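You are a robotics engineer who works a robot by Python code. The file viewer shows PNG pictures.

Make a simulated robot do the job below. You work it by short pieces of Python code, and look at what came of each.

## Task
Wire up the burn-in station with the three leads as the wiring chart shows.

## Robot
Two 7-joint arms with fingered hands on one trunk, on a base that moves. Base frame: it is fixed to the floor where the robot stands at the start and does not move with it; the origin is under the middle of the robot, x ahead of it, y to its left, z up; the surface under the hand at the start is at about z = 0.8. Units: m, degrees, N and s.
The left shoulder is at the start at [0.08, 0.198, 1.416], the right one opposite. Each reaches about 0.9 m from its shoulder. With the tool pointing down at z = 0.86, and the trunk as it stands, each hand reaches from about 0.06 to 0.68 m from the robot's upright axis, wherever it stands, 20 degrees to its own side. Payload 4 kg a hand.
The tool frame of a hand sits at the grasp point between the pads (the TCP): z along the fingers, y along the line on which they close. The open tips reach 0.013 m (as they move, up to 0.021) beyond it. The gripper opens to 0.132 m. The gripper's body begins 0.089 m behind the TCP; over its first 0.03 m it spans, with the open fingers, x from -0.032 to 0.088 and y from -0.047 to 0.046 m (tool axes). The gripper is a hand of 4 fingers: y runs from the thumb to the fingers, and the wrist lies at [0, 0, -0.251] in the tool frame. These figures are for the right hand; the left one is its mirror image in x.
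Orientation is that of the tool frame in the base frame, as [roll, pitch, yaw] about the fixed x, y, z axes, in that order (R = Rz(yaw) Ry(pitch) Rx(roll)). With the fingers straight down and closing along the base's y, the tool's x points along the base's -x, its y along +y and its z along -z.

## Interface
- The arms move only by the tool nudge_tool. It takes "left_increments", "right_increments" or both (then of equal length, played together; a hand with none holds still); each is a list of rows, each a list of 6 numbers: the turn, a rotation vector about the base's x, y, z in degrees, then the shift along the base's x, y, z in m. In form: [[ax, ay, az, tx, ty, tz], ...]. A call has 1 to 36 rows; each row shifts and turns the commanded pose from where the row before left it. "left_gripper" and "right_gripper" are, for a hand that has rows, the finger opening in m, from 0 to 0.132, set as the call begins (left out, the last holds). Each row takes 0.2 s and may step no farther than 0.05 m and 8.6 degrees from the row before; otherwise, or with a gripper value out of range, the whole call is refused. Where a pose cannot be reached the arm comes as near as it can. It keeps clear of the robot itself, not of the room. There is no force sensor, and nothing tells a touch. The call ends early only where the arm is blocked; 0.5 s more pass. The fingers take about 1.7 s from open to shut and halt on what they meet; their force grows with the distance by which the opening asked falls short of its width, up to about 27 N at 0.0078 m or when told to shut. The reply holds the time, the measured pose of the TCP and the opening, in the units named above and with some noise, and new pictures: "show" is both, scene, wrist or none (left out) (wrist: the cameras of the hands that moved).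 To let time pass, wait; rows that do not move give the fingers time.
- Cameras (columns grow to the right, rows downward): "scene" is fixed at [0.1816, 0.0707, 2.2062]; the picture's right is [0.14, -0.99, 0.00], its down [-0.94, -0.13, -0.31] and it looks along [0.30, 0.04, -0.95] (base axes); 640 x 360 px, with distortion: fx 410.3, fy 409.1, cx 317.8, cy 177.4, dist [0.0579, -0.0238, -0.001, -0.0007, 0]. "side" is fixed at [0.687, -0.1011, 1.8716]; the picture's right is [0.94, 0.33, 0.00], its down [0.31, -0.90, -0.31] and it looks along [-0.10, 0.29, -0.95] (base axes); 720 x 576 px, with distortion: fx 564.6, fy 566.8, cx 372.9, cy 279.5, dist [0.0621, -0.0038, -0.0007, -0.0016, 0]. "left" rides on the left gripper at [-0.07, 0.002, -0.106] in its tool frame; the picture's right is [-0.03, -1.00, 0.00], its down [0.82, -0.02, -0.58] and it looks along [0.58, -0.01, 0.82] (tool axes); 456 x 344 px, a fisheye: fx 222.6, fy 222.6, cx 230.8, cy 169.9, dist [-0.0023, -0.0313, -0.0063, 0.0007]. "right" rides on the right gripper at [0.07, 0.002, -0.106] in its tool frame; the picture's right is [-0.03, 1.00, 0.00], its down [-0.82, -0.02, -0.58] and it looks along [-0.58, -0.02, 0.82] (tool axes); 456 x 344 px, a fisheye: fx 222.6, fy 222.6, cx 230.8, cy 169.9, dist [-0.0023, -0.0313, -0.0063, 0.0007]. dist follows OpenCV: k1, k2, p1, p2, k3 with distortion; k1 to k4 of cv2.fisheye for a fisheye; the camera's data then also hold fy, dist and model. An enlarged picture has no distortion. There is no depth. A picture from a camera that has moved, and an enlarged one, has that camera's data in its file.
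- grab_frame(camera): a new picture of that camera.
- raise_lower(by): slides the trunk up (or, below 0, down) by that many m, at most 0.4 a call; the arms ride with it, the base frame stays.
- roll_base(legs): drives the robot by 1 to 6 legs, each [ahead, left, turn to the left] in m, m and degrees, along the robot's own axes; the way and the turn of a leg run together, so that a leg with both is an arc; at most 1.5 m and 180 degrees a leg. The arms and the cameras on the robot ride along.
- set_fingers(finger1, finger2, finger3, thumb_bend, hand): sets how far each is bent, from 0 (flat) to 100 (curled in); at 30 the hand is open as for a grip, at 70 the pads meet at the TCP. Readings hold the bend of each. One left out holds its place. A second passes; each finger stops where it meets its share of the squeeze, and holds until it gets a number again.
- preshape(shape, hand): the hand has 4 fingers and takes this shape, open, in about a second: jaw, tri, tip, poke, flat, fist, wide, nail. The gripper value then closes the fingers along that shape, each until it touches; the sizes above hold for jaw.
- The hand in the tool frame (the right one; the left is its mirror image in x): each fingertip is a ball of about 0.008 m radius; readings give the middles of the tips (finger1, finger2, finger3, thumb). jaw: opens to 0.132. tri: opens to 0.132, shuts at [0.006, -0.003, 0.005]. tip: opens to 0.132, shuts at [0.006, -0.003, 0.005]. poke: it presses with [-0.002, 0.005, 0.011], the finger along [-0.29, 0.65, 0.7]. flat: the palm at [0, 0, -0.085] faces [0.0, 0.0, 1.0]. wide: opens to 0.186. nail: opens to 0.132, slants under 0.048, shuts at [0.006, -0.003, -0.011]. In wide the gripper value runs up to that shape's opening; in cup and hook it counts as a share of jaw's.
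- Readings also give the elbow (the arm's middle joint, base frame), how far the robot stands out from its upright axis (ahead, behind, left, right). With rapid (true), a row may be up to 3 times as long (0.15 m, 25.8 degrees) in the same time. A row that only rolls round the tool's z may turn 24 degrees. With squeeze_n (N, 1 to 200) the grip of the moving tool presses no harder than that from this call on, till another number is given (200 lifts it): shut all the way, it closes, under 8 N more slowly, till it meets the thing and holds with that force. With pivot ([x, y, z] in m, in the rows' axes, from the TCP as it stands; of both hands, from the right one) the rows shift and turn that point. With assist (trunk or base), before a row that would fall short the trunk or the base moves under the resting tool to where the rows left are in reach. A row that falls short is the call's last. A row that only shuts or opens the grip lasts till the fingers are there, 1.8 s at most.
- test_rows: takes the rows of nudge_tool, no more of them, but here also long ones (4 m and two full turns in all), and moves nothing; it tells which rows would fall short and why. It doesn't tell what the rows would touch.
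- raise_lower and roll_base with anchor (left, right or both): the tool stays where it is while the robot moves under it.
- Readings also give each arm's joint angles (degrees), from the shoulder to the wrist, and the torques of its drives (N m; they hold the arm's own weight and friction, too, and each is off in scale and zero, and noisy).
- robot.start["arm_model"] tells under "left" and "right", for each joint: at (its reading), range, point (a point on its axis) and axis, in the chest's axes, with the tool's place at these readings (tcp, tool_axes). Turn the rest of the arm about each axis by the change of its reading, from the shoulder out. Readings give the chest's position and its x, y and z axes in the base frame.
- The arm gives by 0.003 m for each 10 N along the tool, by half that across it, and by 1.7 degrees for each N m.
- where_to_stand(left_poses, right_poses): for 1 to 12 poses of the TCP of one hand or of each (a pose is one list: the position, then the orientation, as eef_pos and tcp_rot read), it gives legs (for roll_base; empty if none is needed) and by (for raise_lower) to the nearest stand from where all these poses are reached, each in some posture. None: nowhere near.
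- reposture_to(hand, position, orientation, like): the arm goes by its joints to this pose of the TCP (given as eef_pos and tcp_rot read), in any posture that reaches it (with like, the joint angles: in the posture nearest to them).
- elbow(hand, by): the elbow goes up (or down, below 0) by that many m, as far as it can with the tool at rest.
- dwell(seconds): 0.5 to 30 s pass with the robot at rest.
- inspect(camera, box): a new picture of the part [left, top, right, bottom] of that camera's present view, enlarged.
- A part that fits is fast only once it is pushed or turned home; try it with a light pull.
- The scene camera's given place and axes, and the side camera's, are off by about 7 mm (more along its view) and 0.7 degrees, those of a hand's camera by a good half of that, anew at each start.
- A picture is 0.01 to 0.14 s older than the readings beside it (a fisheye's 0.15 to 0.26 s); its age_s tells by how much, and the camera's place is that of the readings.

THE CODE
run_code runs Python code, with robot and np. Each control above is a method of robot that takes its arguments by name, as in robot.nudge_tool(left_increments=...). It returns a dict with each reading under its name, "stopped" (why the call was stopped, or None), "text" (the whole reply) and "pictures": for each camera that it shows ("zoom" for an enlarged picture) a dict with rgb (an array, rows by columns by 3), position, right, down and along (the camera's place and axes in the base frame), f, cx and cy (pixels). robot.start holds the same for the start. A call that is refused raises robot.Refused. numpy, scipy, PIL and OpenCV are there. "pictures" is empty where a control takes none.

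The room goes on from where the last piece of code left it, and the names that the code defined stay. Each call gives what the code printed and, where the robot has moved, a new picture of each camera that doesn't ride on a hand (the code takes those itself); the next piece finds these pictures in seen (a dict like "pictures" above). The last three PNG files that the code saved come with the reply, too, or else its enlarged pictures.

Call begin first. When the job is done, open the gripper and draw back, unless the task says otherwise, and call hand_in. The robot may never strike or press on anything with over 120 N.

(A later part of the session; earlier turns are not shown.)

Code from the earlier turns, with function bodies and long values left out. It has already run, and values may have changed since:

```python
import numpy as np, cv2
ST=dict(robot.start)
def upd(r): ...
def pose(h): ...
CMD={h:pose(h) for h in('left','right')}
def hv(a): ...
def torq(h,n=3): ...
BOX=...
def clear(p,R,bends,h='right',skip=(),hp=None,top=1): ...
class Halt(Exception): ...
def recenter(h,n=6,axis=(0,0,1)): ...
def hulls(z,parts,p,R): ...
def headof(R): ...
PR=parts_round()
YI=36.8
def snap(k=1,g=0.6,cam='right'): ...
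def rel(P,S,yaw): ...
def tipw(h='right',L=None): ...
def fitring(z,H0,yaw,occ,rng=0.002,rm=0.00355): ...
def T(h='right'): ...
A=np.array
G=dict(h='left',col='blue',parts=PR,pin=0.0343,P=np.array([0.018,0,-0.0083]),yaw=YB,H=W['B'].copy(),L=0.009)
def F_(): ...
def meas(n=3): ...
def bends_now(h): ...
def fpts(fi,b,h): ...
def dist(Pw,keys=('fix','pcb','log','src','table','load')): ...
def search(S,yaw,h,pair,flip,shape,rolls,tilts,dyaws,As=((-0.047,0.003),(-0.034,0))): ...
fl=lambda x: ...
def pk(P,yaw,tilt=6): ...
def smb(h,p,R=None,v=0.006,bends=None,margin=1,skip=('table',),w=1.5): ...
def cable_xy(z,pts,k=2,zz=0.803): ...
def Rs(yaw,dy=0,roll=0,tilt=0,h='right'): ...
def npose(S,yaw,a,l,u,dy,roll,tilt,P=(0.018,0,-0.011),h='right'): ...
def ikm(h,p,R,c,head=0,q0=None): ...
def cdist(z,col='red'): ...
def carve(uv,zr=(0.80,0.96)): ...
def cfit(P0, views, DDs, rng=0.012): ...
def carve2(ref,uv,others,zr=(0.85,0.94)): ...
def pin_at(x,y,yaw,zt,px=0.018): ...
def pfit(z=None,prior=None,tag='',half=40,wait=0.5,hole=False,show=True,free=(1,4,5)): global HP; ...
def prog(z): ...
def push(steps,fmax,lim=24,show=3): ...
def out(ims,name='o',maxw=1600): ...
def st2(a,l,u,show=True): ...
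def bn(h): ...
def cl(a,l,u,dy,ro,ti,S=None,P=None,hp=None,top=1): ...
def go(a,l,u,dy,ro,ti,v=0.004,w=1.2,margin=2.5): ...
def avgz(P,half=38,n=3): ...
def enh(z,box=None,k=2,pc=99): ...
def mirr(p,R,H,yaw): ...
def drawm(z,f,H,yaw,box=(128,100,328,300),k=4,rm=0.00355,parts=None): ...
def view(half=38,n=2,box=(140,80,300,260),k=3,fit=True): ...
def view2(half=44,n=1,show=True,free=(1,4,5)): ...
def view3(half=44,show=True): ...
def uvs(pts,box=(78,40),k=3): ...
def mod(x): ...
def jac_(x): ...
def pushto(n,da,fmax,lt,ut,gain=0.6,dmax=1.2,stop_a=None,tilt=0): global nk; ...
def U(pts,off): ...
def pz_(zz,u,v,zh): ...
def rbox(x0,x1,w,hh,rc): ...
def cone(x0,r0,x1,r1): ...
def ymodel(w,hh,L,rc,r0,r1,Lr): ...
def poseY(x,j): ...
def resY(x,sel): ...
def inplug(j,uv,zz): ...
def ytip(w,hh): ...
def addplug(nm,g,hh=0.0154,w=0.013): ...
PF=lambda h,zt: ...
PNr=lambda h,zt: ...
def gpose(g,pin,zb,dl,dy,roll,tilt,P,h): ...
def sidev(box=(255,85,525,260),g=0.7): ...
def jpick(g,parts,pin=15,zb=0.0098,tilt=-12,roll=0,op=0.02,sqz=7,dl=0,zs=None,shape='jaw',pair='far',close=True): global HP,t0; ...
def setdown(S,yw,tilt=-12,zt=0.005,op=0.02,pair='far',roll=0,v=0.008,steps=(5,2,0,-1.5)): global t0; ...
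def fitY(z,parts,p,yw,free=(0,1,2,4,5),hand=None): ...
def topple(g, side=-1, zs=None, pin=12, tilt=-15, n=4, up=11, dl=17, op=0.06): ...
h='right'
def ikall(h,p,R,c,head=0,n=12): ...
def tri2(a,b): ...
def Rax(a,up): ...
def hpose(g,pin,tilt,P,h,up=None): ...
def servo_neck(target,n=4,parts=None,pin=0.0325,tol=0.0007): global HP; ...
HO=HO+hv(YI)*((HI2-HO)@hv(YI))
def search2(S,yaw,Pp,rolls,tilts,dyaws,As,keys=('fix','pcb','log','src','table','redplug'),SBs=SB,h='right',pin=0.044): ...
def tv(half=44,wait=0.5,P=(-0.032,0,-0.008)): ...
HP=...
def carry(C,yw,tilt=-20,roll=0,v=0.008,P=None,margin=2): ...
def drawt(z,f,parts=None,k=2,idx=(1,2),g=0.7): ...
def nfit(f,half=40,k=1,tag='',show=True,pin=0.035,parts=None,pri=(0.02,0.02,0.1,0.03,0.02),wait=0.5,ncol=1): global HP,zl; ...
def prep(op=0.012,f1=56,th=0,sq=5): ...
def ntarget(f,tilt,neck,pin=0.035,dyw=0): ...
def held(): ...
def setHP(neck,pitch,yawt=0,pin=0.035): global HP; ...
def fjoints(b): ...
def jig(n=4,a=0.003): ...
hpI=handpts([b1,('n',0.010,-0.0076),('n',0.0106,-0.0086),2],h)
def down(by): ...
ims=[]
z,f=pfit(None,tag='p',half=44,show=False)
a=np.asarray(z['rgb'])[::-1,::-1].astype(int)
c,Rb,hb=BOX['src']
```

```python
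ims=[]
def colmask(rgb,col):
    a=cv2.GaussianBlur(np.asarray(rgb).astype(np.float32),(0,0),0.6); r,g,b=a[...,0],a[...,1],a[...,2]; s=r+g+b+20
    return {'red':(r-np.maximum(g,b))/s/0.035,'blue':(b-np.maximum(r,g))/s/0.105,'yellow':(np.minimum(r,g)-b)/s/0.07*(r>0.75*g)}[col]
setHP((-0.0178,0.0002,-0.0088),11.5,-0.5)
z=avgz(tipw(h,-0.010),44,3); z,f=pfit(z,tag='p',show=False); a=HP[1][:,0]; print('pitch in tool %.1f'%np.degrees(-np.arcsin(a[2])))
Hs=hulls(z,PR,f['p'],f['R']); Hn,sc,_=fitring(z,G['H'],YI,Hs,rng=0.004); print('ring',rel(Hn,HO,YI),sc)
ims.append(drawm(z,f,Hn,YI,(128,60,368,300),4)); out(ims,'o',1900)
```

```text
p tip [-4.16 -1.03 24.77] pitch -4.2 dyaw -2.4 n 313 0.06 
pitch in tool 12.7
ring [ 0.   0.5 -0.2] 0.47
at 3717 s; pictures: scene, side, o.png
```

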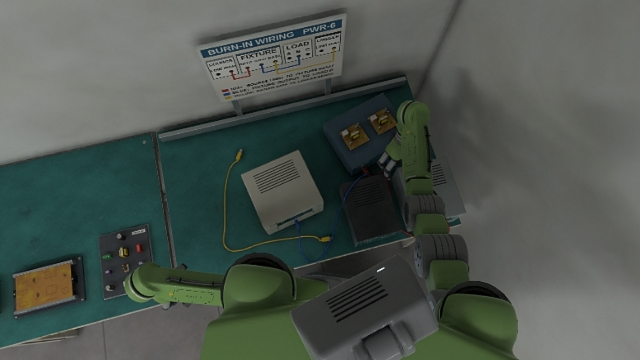

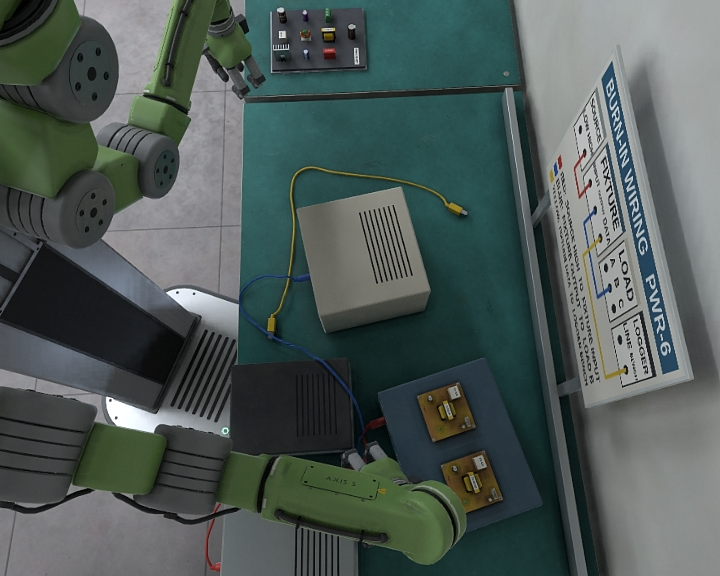

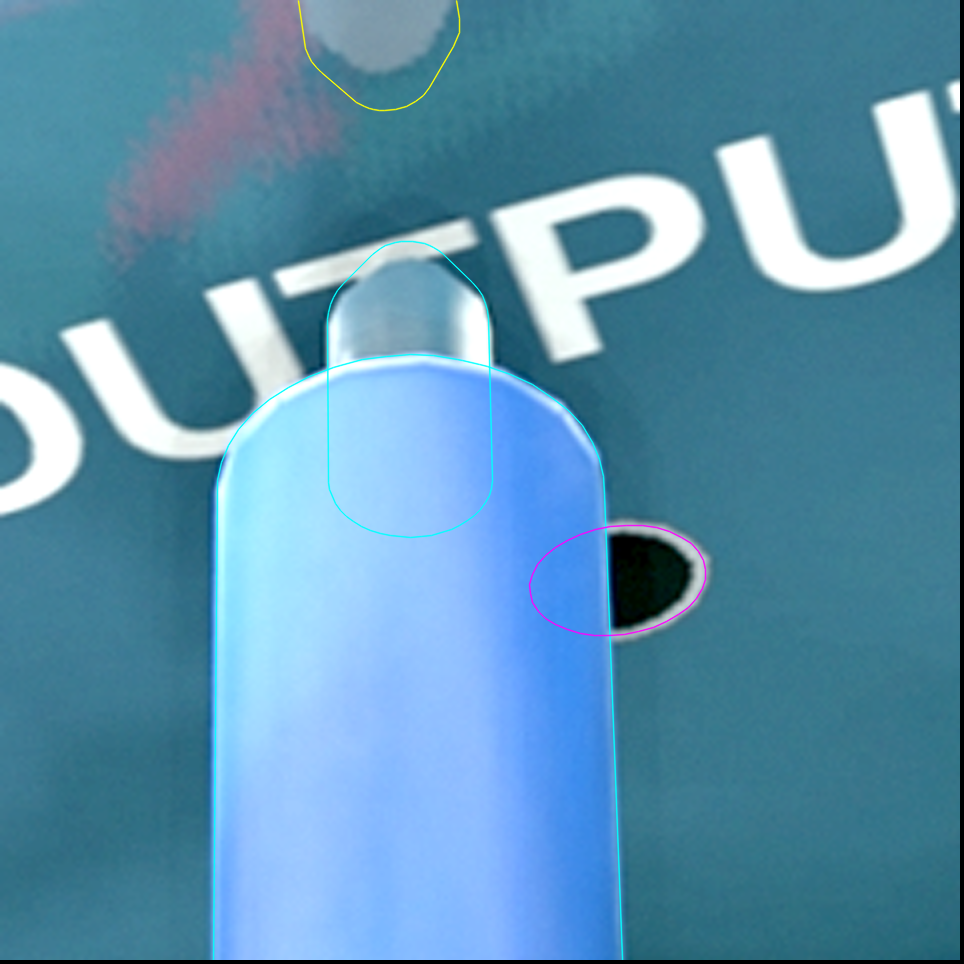

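```python
ims=[]
G['H']=Hn.copy(); HO2=Hn.copy()
c=rel(CMD[h][0]+CMD[h][1]@G['P'],G['H'],YI); G['cur']=[*c,-3,17,-16]; print(c)
down(-0.012); down(-0.010)
recenter(h,2); t0=torq(h,2)
print(go(-47.5,-2.3,4.5,-3,17,-16,v=0.002),ST['right_joint angles'])
def viewO(box=(138,70,318,250),k=5,half=38,n=3,fit=False):
    z=avgz(tipw(h,0.003),half,n); f=held()
    if fit: z,f=pfit(z,show=False,free=(4,5))
    Hs=hulls(z,G['parts'],f['p'],f['R']); Hn,sc,_=fitring(z,G['H'],G['yaw'],Hs,rng=0.002)
    print('    F',F_(),'ring',rel(Hn,G['H'],G['yaw']),sc,'tip-ring',rel(tipw(h,G['L']),Hn,G['yaw']),'meas-cmd',rel(pose(h)[0],CMD[h][0],G['yaw']),[t[1:] for t in T(h)[:3]])
    ims.append(drawm(z,f,Hn,G['yaw'],box,k)); return z,f,Hn
z,f,Hn=viewO(box=(108,80,348,320),k=4); ims.append(snap(2,0.6,'right')); out(ims,'o',1900)
```

```text
[-48.   -3.5  28.2]
down [np.float64(-48.0), np.float64(-3.5), np.float64(16.2), -3, 17, -16] (6.7, 'src', 'f1.0') err [ 1.47 -1.15  0.96] 1.3282 [-7.4, 54.2, -17.9, 55.6, 123.4, 152.8, -1.5] None
down [np.float64(-48.0), np.float64(-3.5), np.float64(6.199999999999999), -3, 17, -16] (4.9, 'src', 'f1.0') err [0.95 0.21 2.56] 1.3197 [-7.4, 54.2, -17.6, 54.9, 124.3, 151.6, -0.6] None
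recenter [0.5 0.4 0. ] [-0.05  0.07 -0.04] sd [0.  0.1 0. ]
(4.8, 'src', 'f1.0') [-7.3, 54.0, -17.4, 54.5, 125.1, 150.7, 0.0]
    F [-0.3   0.12 -0.1 ] ring [0.   0.5  0.75] 1.0 tip-ring [-3.66 -0.83  0.52] meas-cmd [-1.25 -0.89  0.46] [[25.5, 5.5], [10.0, -7.6], [-10.6, -8.6]]
at 3725 s; pictures: scene, side, o.png
```

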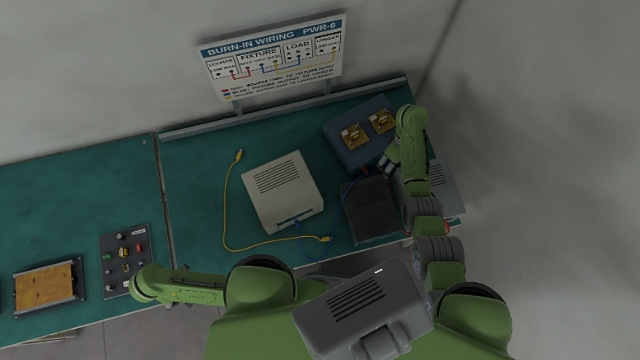

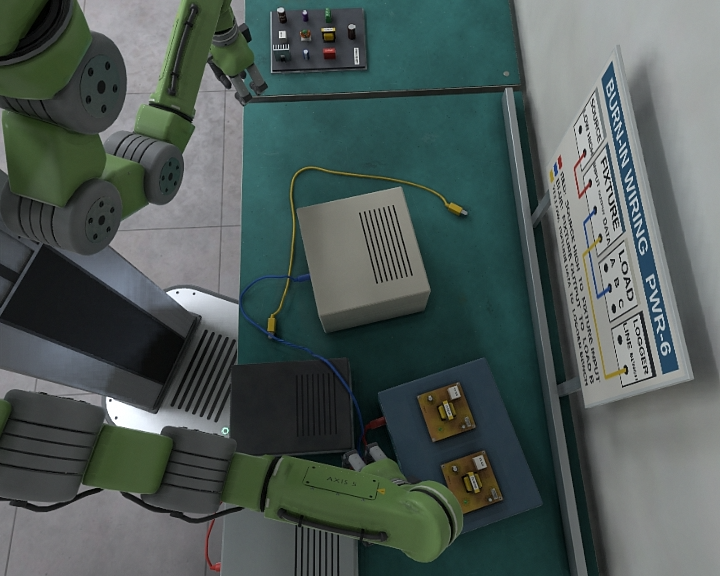

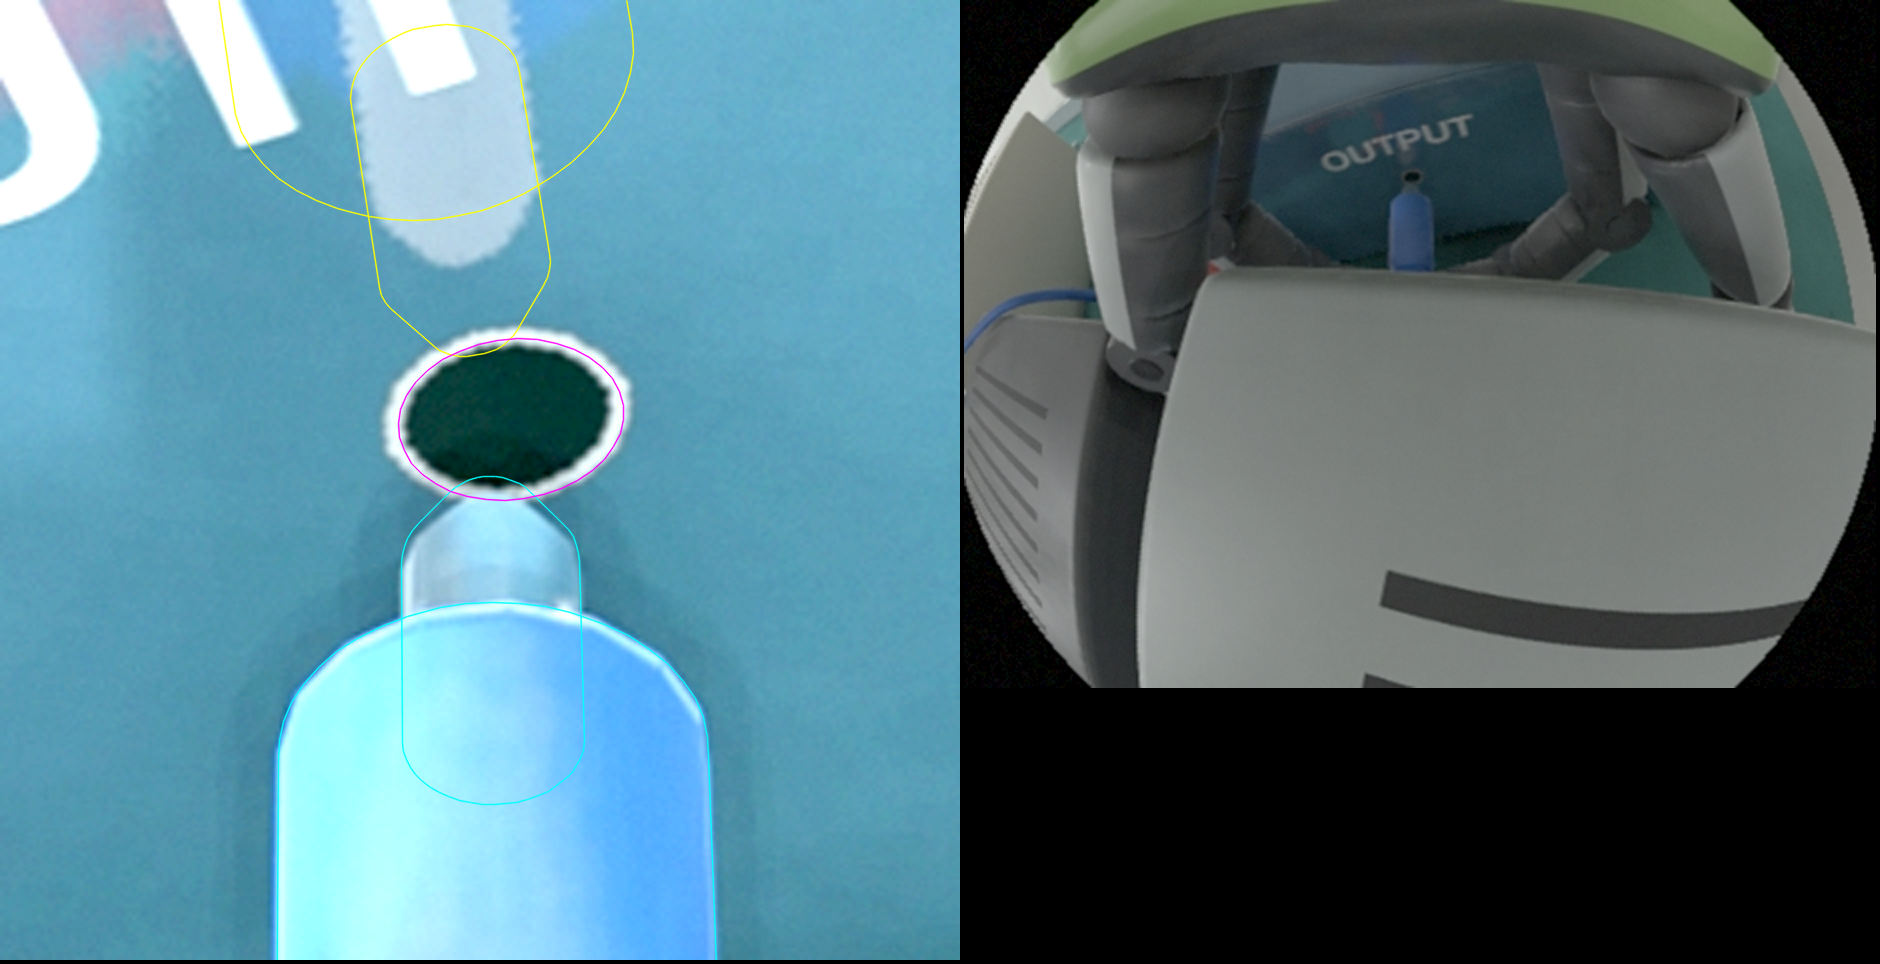

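```python
ims=[]
ray=Hn-z['position']; Hc=Hn+ray*(0.00155/(ray@hv(YI))); print(rel(Hc,Hn,YI)); G['H']=Hc
ims.append(drawm(z,f,Hc,YI,(148,100,308,260),4))
tp=rel(tipw(h,0.009),Hc,YI); c=rel(CMD[h][0]+CMD[h][1]@G['P'],Hc,YI); print(tp,c)
print(go(c[0]-tp[0]-2.2,c[1]-tp[1],c[2]-tp[2]+0.1,-3,17,-16,v=0.001,margin=1))
z,f,Hn=viewO(box=(148,130,308,290),k=6); out(ims,'o',1900)
```

```text
[ 1.55 -0.4  -1.73]
[-5.21 -0.43  2.25] [-49.05  -2.4    5.48]
(5.0, 'src', 'f1.0')
    F [ 0.19  0.21 -0.18] ring [ 0.  -0.7  0.4] 1.0 tip-ring [-2.2  0.7 -0.3] meas-cmd [-0.24  0.32  1.8 ] [[25.5, 5.5], [10.0, -7.6], [-10.6, -8.6]]
at 3728 s; pictures: scene, side, o.png
```

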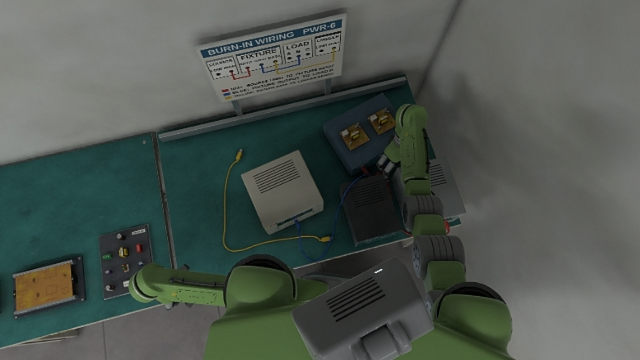

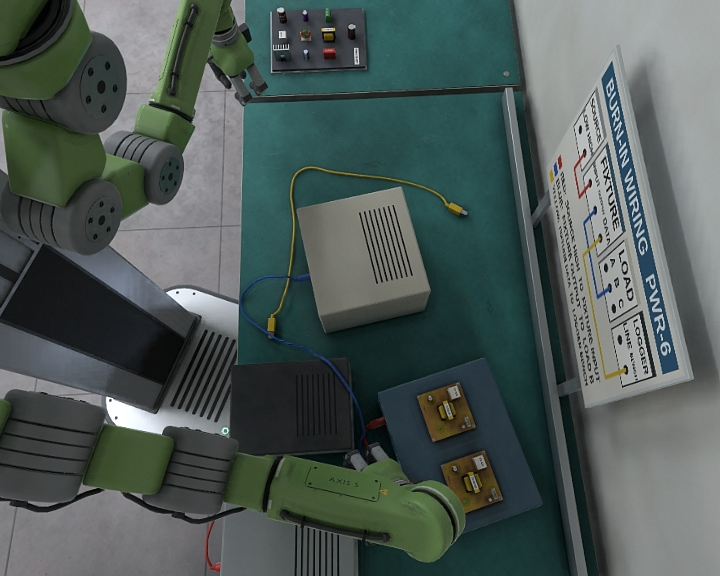

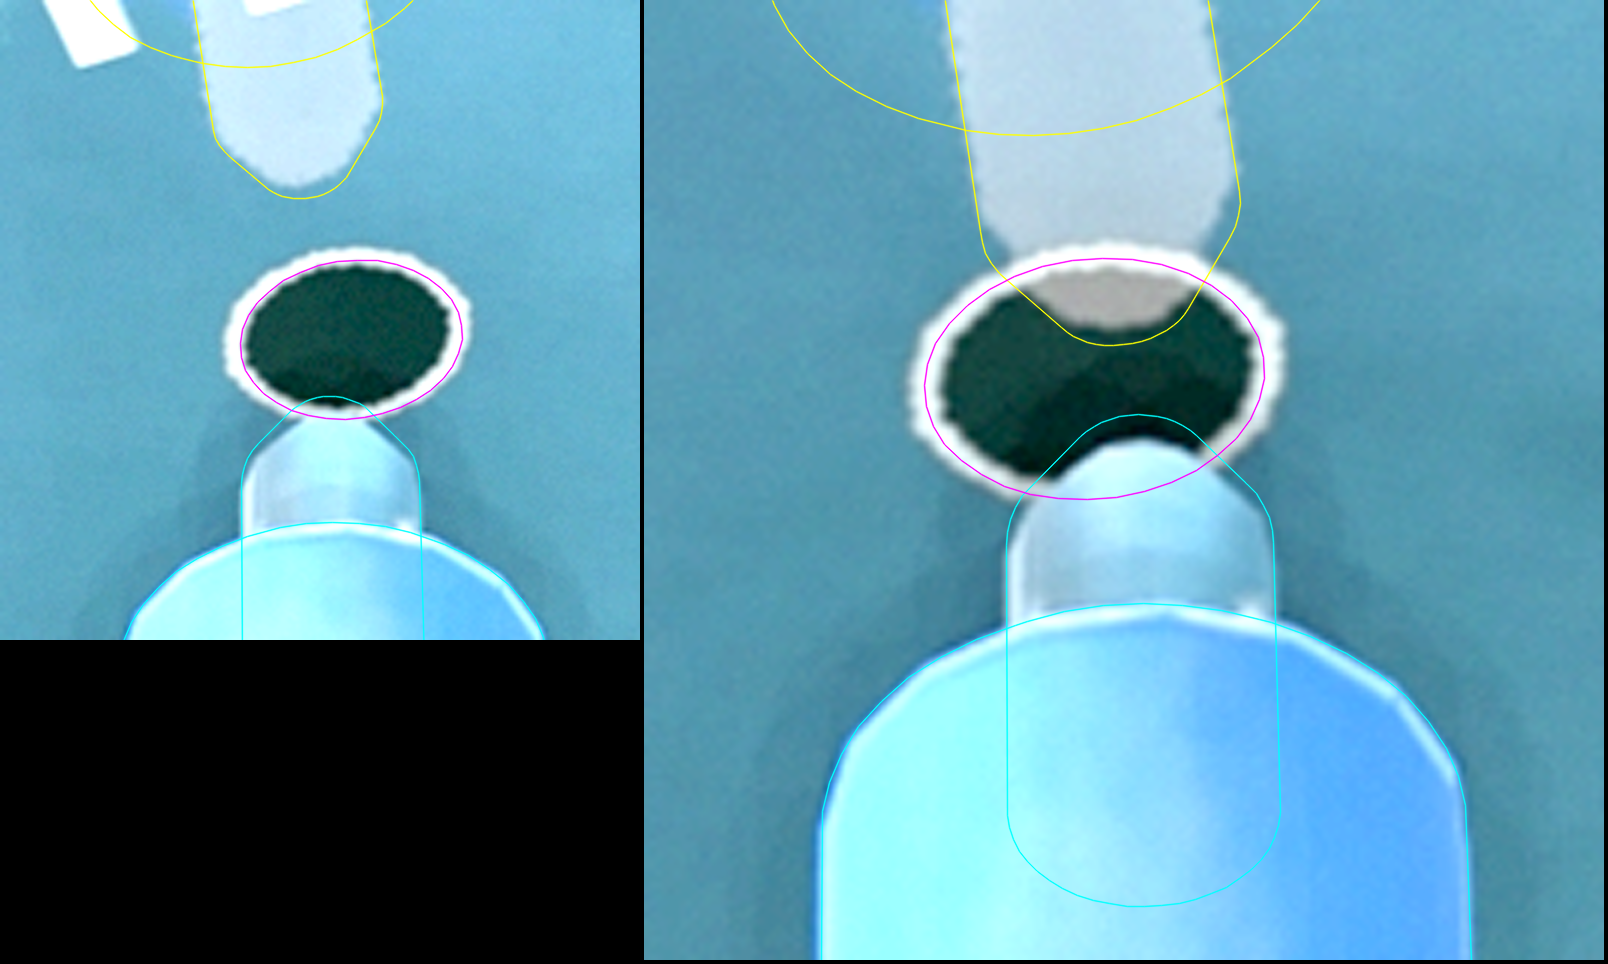

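```python
ims=[]
G['H']=Hn.copy(); c=rel(CMD[h][0]+CMD[h][1]@G['P'],G['H'],YI); print(c)
print(go(c[0]+1.5,c[1]-0.6,c[2]+0.3,-3,17,-16,v=0.001,margin=1)); z,f,Hn=viewO(box=(148,130,308,290),k=4)
e=rel(tipw(h,0.009),Hn,YI); c=G['cur']
print(go(c[0]+2.0,c[1]-0.7*e[1],c[2]-0.7*e[2],-3,17,-16,v=0.001,margin=1)); z,f,Hn=viewO(box=(148,130,308,290),k=4)
out(ims,'o',1900)
```

```text
[-46.04  -1.27   2.93]
(7.3, 'log', 'f1.0')
    F [ 0.07 -0.16  0.09] ring [-0.   0.1 -0.5] 0.98 tip-ring [-0.7  0.   0.5] meas-cmd [-0.26  0.78  1.1 ] [[25.5, 5.5], [10.0, -7.6], [-10.6, -8.6]]
(7.2, 'log', 'f1.1')
    F [ 0.6  -0.08  0.87] ring [ 0.   -0.65 -0.5 ] 0.91 tip-ring [1.3  0.75 0.15] meas-cmd [-0.44  0.51  1.25] [[25.5, 5.5], [10.0, -7.6], [-10.6, -8.6]]
at 3732 s; pictures: scene, side, o.png
```

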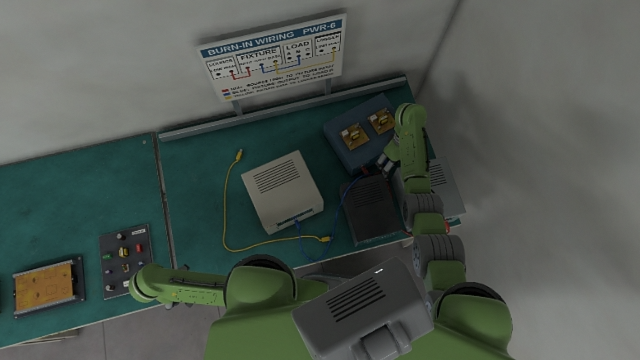

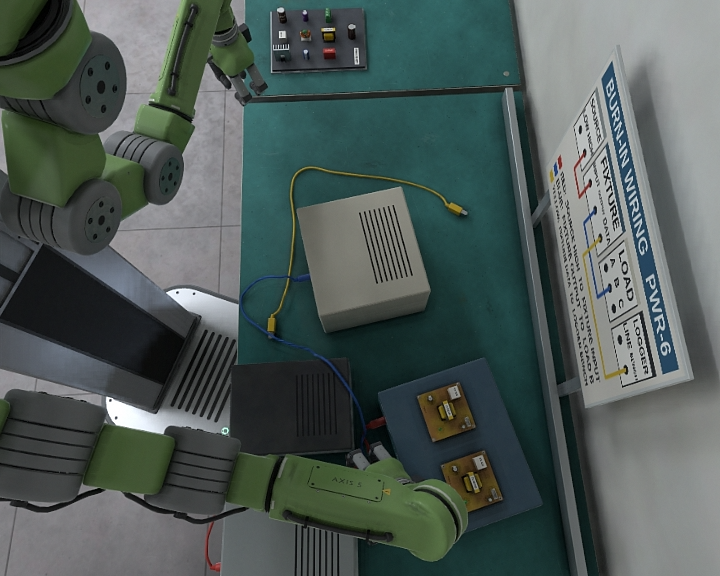

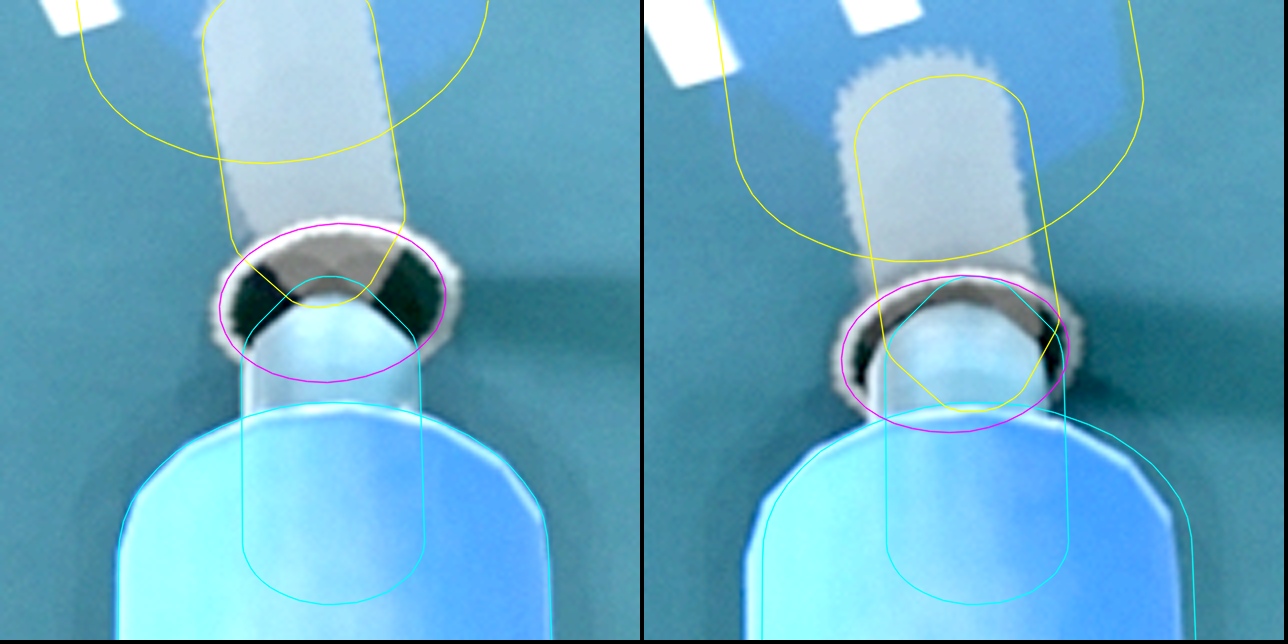

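```python
ims=[]
G['H']=Hn.copy(); c=rel(CMD[h][0]+CMD[h][1]@G['P'],G['H'],YI); print(c)
def stp(a,l,u,dy=-3,ro=17,ti=-16,show=True,box=(128,110,328,310)):
    print((a,l,u),go(a,l,u,dy,ro,ti,v=0.001,w=0.6,margin=-3),end=' ')
    m=meas(2)[0]; z=avgz(G['H']-hv(YI)*0.004,40,2); neck=m+rel(CMD[h][1]@G['P'],0,YI)
    try: _,f=pfit(z,show=False,free=(0,4,5))
    except Exception as e: f=held(); print(e)
    print('      F',F_(),'neck meas',np.round(neck,1),[t[1:] for t in T(h)[:3]],ST['right_joint angles'][2:4])
    if show: ims.append(drawm(z,f,G['H'],YI,box,3))
    return z,f,neck
z,f,nk=stp(c[0]+1.3,c[1]+0.2,c[2]-1.0)
z,f,nk=stp(c[0]+2.5,c[1]+0.6,c[2]-2.2)
out(ims,'o',1900)
```

```text
[-42.54  -1.22   3.38]
(np.float64(-41.24), np.float64(-1.02), np.float64(2.38)) (7.3, 'log', 'f1.1')  tip [1.43 1.28 1.45] pitch -1.3 dyaw -3.1 n 325 0.06 
      F [ 1.9  -0.21  1.13] neck meas [-40.7  -1.4   3.6] [[25.5, 5.5], [10.0, -7.6], [-10.6, -8.6]] [-16.7, 48.9]
(np.float64(-40.04), np.float64(-0.62), np.float64(1.1799999999999997)) (7.3, 'log', 'f1.1')  tip [2.84 0.74 1.66] pitch 0.6 dyaw -1.8 n 331 0.06 
      F [ 1.78 -0.33  1.99] neck meas [-41.7  -0.4   2. ] [[25.5, 5.5], [10.0, -7.6], [-10.6, -8.6]] [-16.6, 47.7]
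at 3739 s; pictures: scene, side, o.png
```

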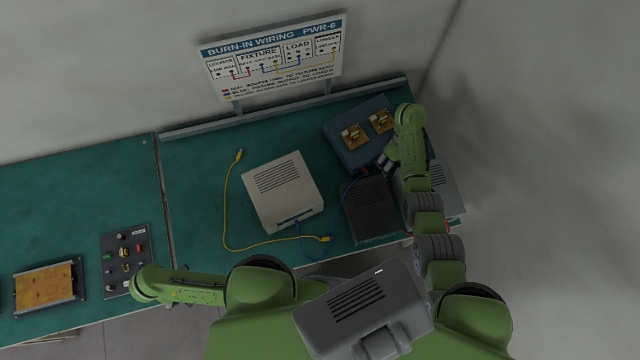

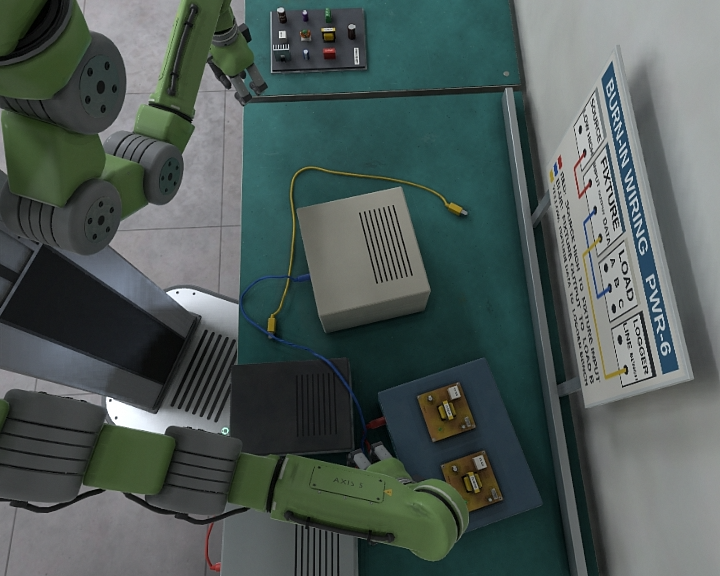

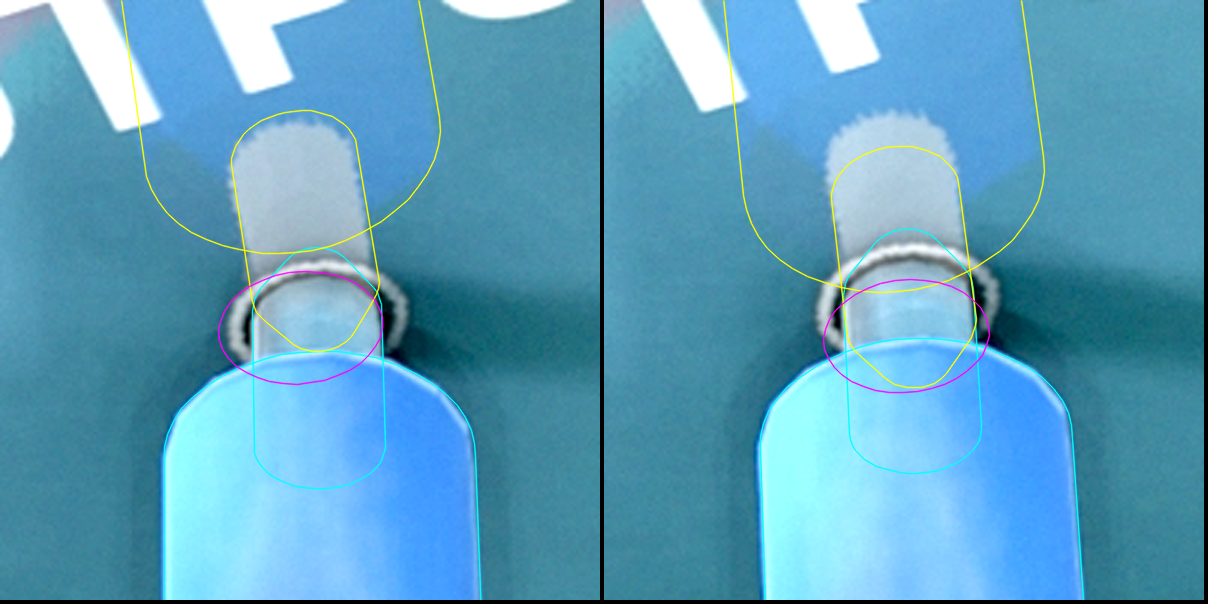

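```python
ims=[]
def push2(n,da,fmax,pt=1.0,ff=0.25,gain=0.55):
    global f,z,nk
    for i in range(n):
        a,l,u,dy,ro,ti=G['cur']; yw,pi=headof(f['R']); yw-=G['yaw']
        dl=float(np.clip(-yw*0.7*gain,-0.7,0.7)); du=float(np.clip((pi-pt)*0.7*gain+ff*da,-0.9,1.2))
        z,f,nk=stp(round(a+da,2),round(l+dl,2),round(u+du,2),dy,ro,ti); t=T(h)
        if F_()[0]>fmax or not 17<t[1][1]-t[2][1]<24.5 or abs(headof(f['R'])[1])>7: break
push2(4,1.5,8)
out(ims,'o',1900)
```

```text
(np.float64(-38.54), np.float64(0.08), np.float64(1.4)) (7.6, 'log', 'f1.1')  tip [4.04 1.14 1.65] pitch 0.3 dyaw -1.4 n 328 0.06 
      F [ 2.09 -0.23  2.05] neck meas [-40.   -0.2   1.9] [[25.5, 5.5], [10.0, -7.6], [-10.6, -8.6]] [-16.6, 47.0]
(np.float64(-37.04), np.float64(0.64), np.float64(1.52)) (8.1, 'log', 'f1.1')  tip [5.05 1.05 2.02] pitch 0.7 dyaw -0.6 n 322 0.05 
      F [ 2.37 -0.14  2.21] neck meas [-40.1   0.4   1.6] [[25.5, 5.5], [10.0, -7.6], [-9.0, -7.8]] [-16.2, 46.8]
(np.float64(-35.54), np.float64(0.87), np.float64(1.77)) (8.7, 'log', 'f1.1')  tip [6.15 1.06 3.31] pitch 2.0 dyaw -0.3 n 326 0.05 
      F [ 3.89 -0.47  4.13] neck meas [-38.6   1.    1.5] [[25.5, 5.5], [10.0, -7.6], [-9.0, -7.8]] [-16.2, 45.2]
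(np.float64(-34.04), np.float64(0.97), np.float64(2.55)) (8.7, 'fix', 'f3.0')  tip [7.53 0.86 2.58] pitch -0.1 dyaw 0.2 n 319 0.08 
      F [ 5.01 -0.69  4.86] neck meas [-36.7   0.2   2.3] [[25.5, 5.5], [9.5, -7.6], [-9.0, -7.8]] [-16.1, 44.5]
at 3752 s; pictures: scene, side, o.png
```

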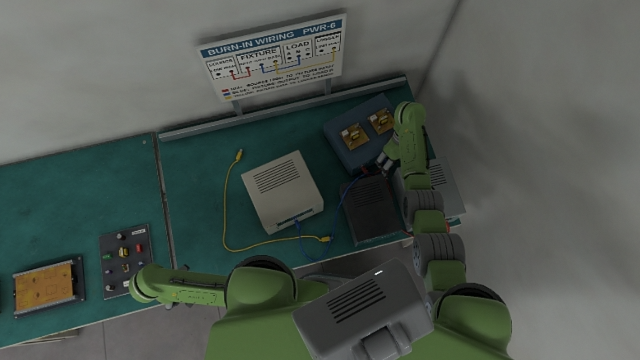

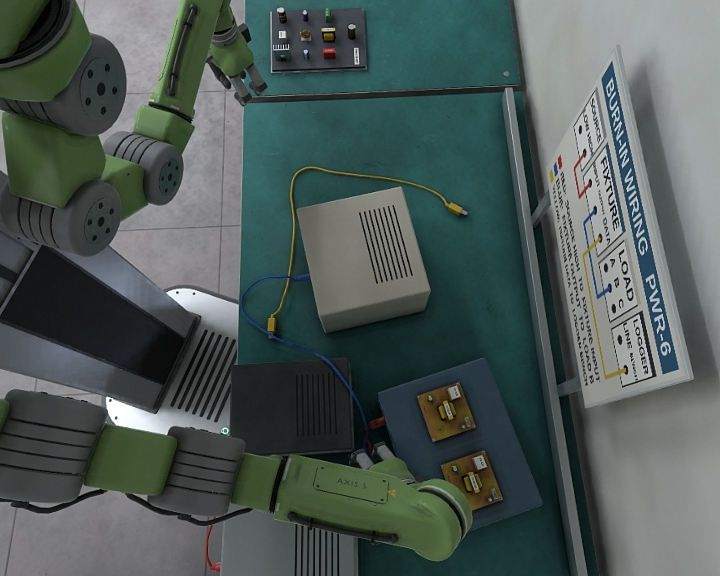

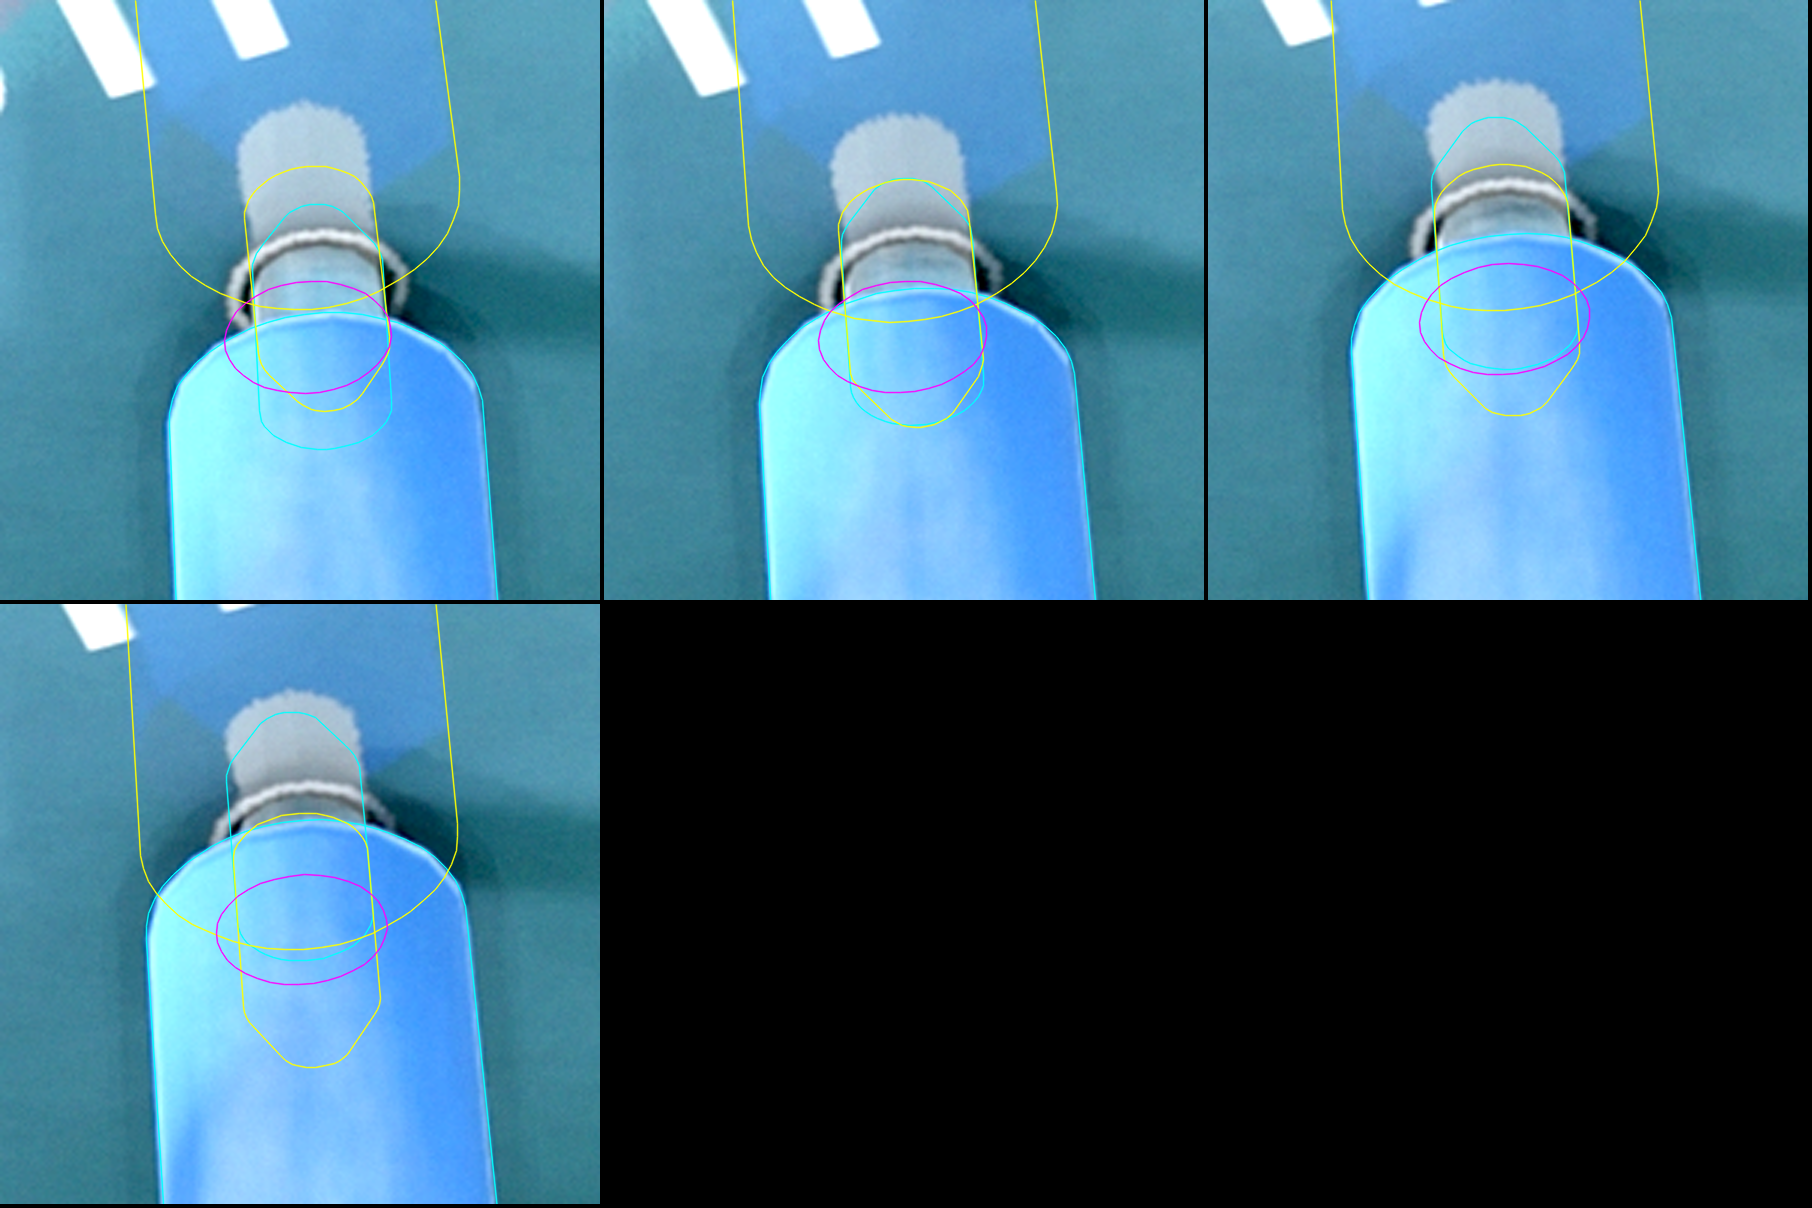

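```python
ims=[]
push2(5,1.5,12)
out(ims,'o',1900)
```

```text
(np.float64(-32.54), np.float64(0.89), np.float64(2.5)) (7.3, 'fix', 'f3.0')  tip [8.75 1.37 3.64] pitch 1.5 dyaw -0.6 n 325 0.08 
      F [ 5.57 -0.86  5.44] neck meas [-36.4   1.5   2.1] [[25.5, 5.5], [9.5, -7.6], [-9.0, -7.8]] [-16.1, 44.0]
(np.float64(-31.04), np.float64(1.13), np.float64(3.06)) (5.9, 'fix', 'f3.0')  tip [10.01  1.91  3.72] pitch 0.6 dyaw -1.0 n 322 0.08 
      F [ 7.53 -1.32  5.48] neck meas [-36.    0.8   2.6] [[25.5, 5.5], [9.5, -7.6], [-9.0, -7.8]] [-16.0, 43.2]
(np.float64(-29.54), np.float64(1.5), np.float64(3.29)) (4.5, 'fix', 'f3.0')  tip [16.09  2.5   5.06] pitch 2.6 dyaw -1.4 n 299 0.11 
      F [ 5.34 -0.94  5.77] neck meas [-33.    0.6   2.3] [[25.5, 5.5], [9.5, -7.6], [-9.0, -7.8]] [-15.9, 41.3]
(np.float64(-28.04), np.float64(2.03), np.float64(4.3)) (3.4, 'fix', 'f3.0')  tip [18.58  2.56  5.08] pitch 1.4 dyaw -0.8 n 305 0.12 
      F [ 5.26 -0.92  6.99] neck meas [-33.3   0.    2.5] [[25.5, 5.5], [9.5, -7.6], [-9.0, -7.8]] [-15.9, 40.9]
(np.float64(-26.54), np.float64(2.33), np.float64(4.84)) (2.3, 'fix', 'f3.0')  tip [20.73  2.45  5.41] pitch 1.0 dyaw -0.2 n 311 0.12 
      F [ 5.48 -0.94  7.47] neck meas [-32.3   0.4   3.3] [[25.5, 5.5], [9.5, -7.6], [-9.0, -7.8]] [-15.8, 39.8]
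at 3768 s; pictures: scene, side, o.png
```

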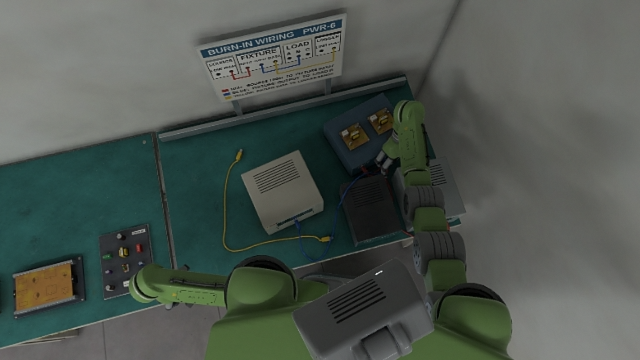

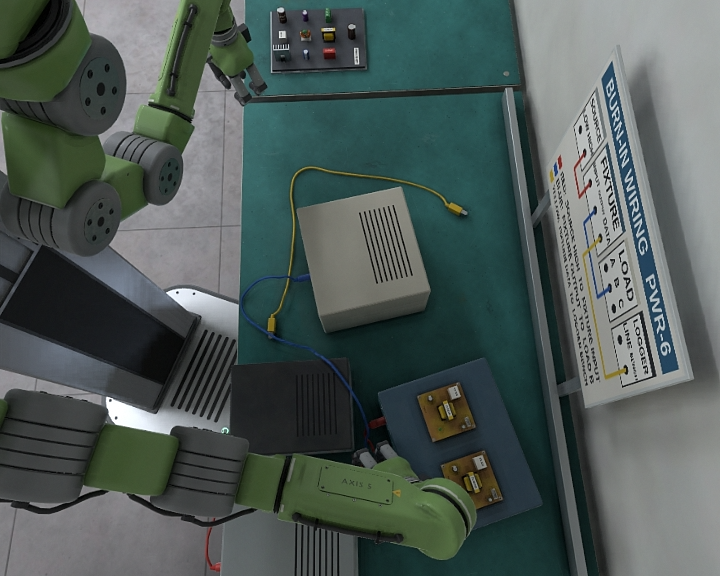

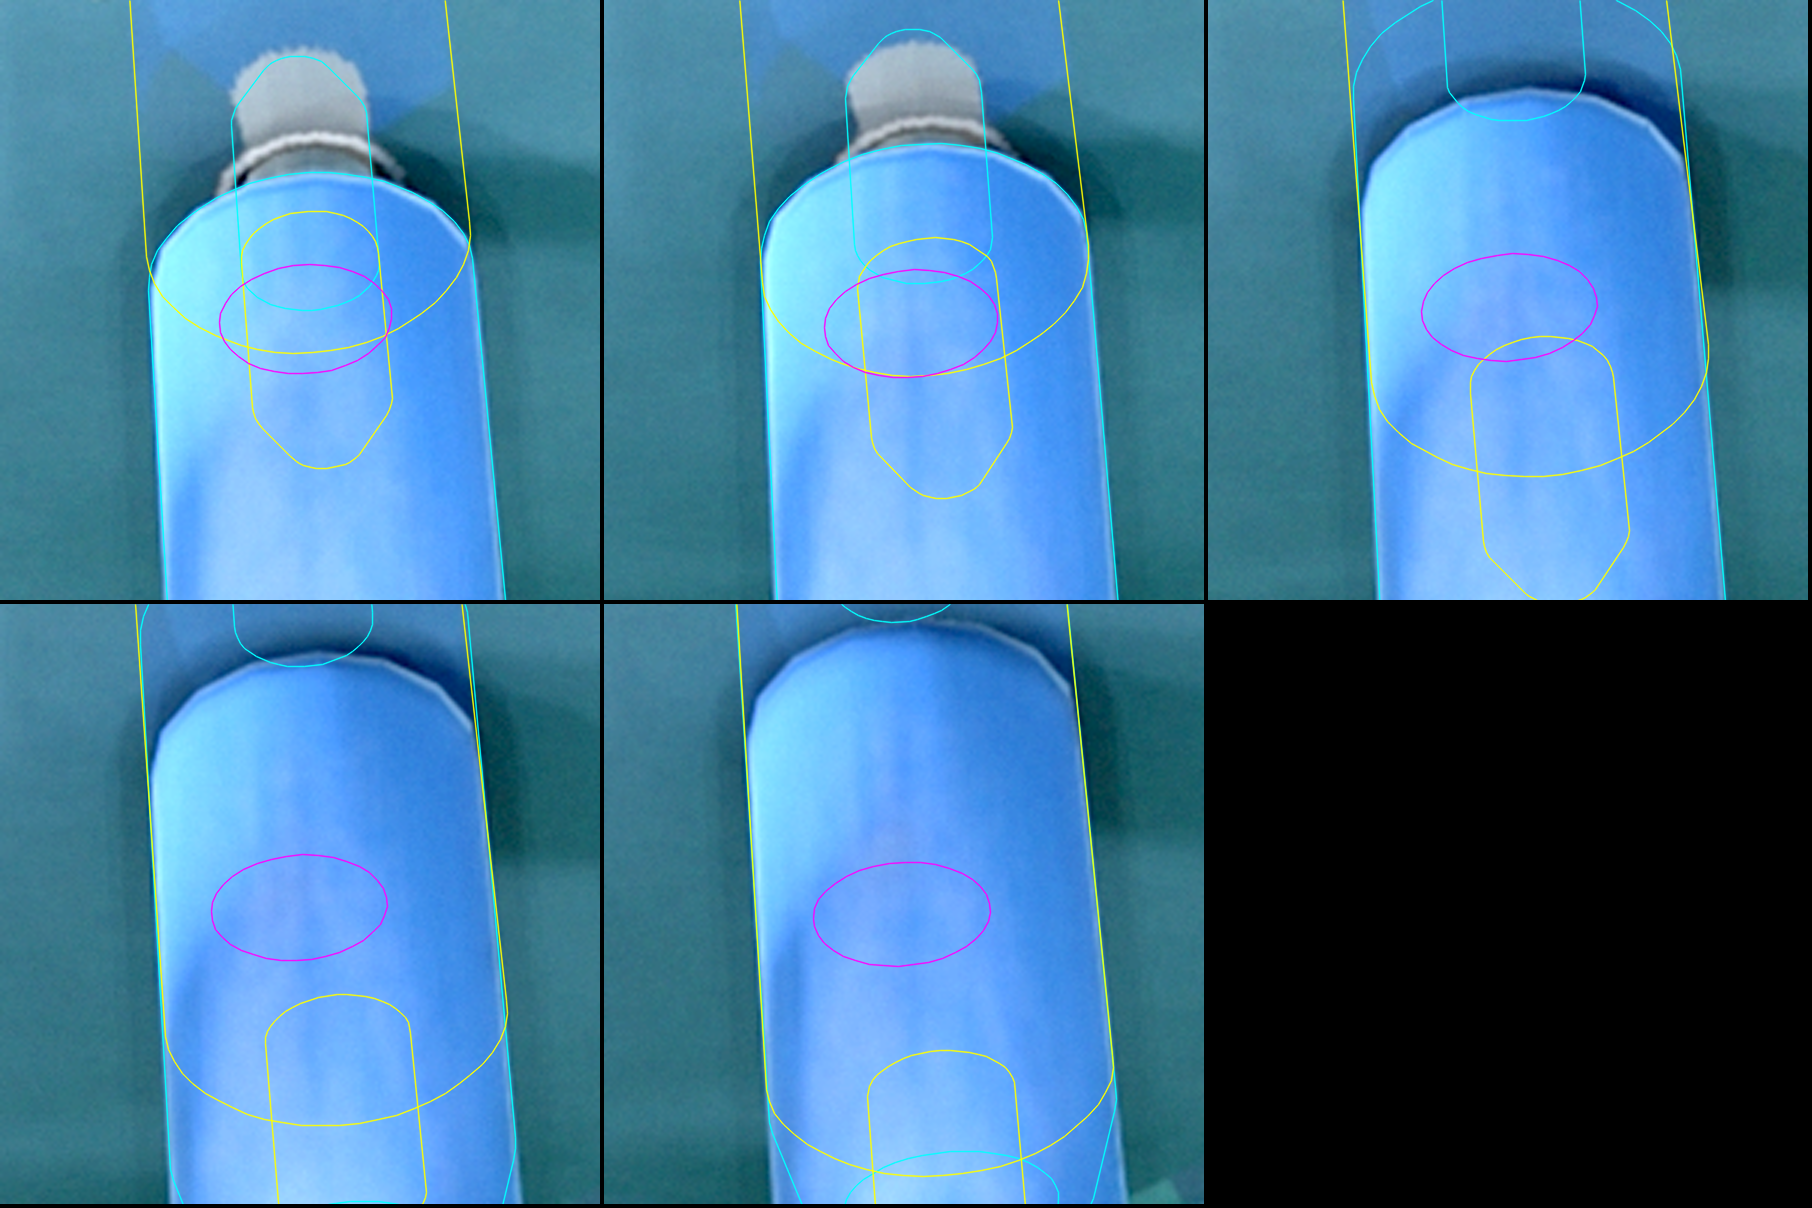

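```python
ims=[]
def wide(k=2,box=(78,28,378,428),half=48):
    z=avgz(G['H']-hv(G['yaw'])*0.010,half,2); ims.append(enh(z,box,k,97)); m=meas(2)[0]; print('  F',F_(),'neck',np.round(m+rel(CMD[h][1]@G['P'],0,G['yaw']),1),[t[1:] for t in T(h)[:3]]); return z
wide(); a,l,u,dy,ro,ti=G['cur']; go(a+1.5,l,u+0.3,dy,ro,ti,v=0.001,margin=-3); wide()
for aa,uu in ((-29,3.5),(-33,1.8),(-35.5,0.8)):
    go(aa,l*0.6,uu,dy,ro,ti,v=0.001,margin=-3); print(aa,end=''); z=wide()
    if aa!=-35.5: ims.pop()
out(ims,'o',1900)
```

```text
F [ 5.35 -1.1   7.87] neck [-32.3   0.4   3.3] [[25.5, 5.5], [9.5, -7.6], [-9.0, -7.8]]
  F [ 7.24 -1.73  9.3 ] neck [-31.8   0.5   3.3] [[25.5, 5.5], [11.2, -5.6], [-10.1, -6.1]]
-29  F [ 2.95 -1.26  5.68] neck [-32.    1.5   2.4] [[25.5, 5.5], [9.8, -7.1], [-10.1, -6.1]]
-33  F [-1.99  0.33  3.77] neck [-33.9   1.3   2.7] [[25.5, 5.5], [10.5, -8.7], [-9.2, -8.4]]
-35.5  F [-3.44  0.39  1.77] neck [-35.2  -0.1   2.3] [[25.5, 5.5], [10.5, -8.7], [-9.2, -8.4]]
at 3784 s; pictures: scene, side, o.png
```

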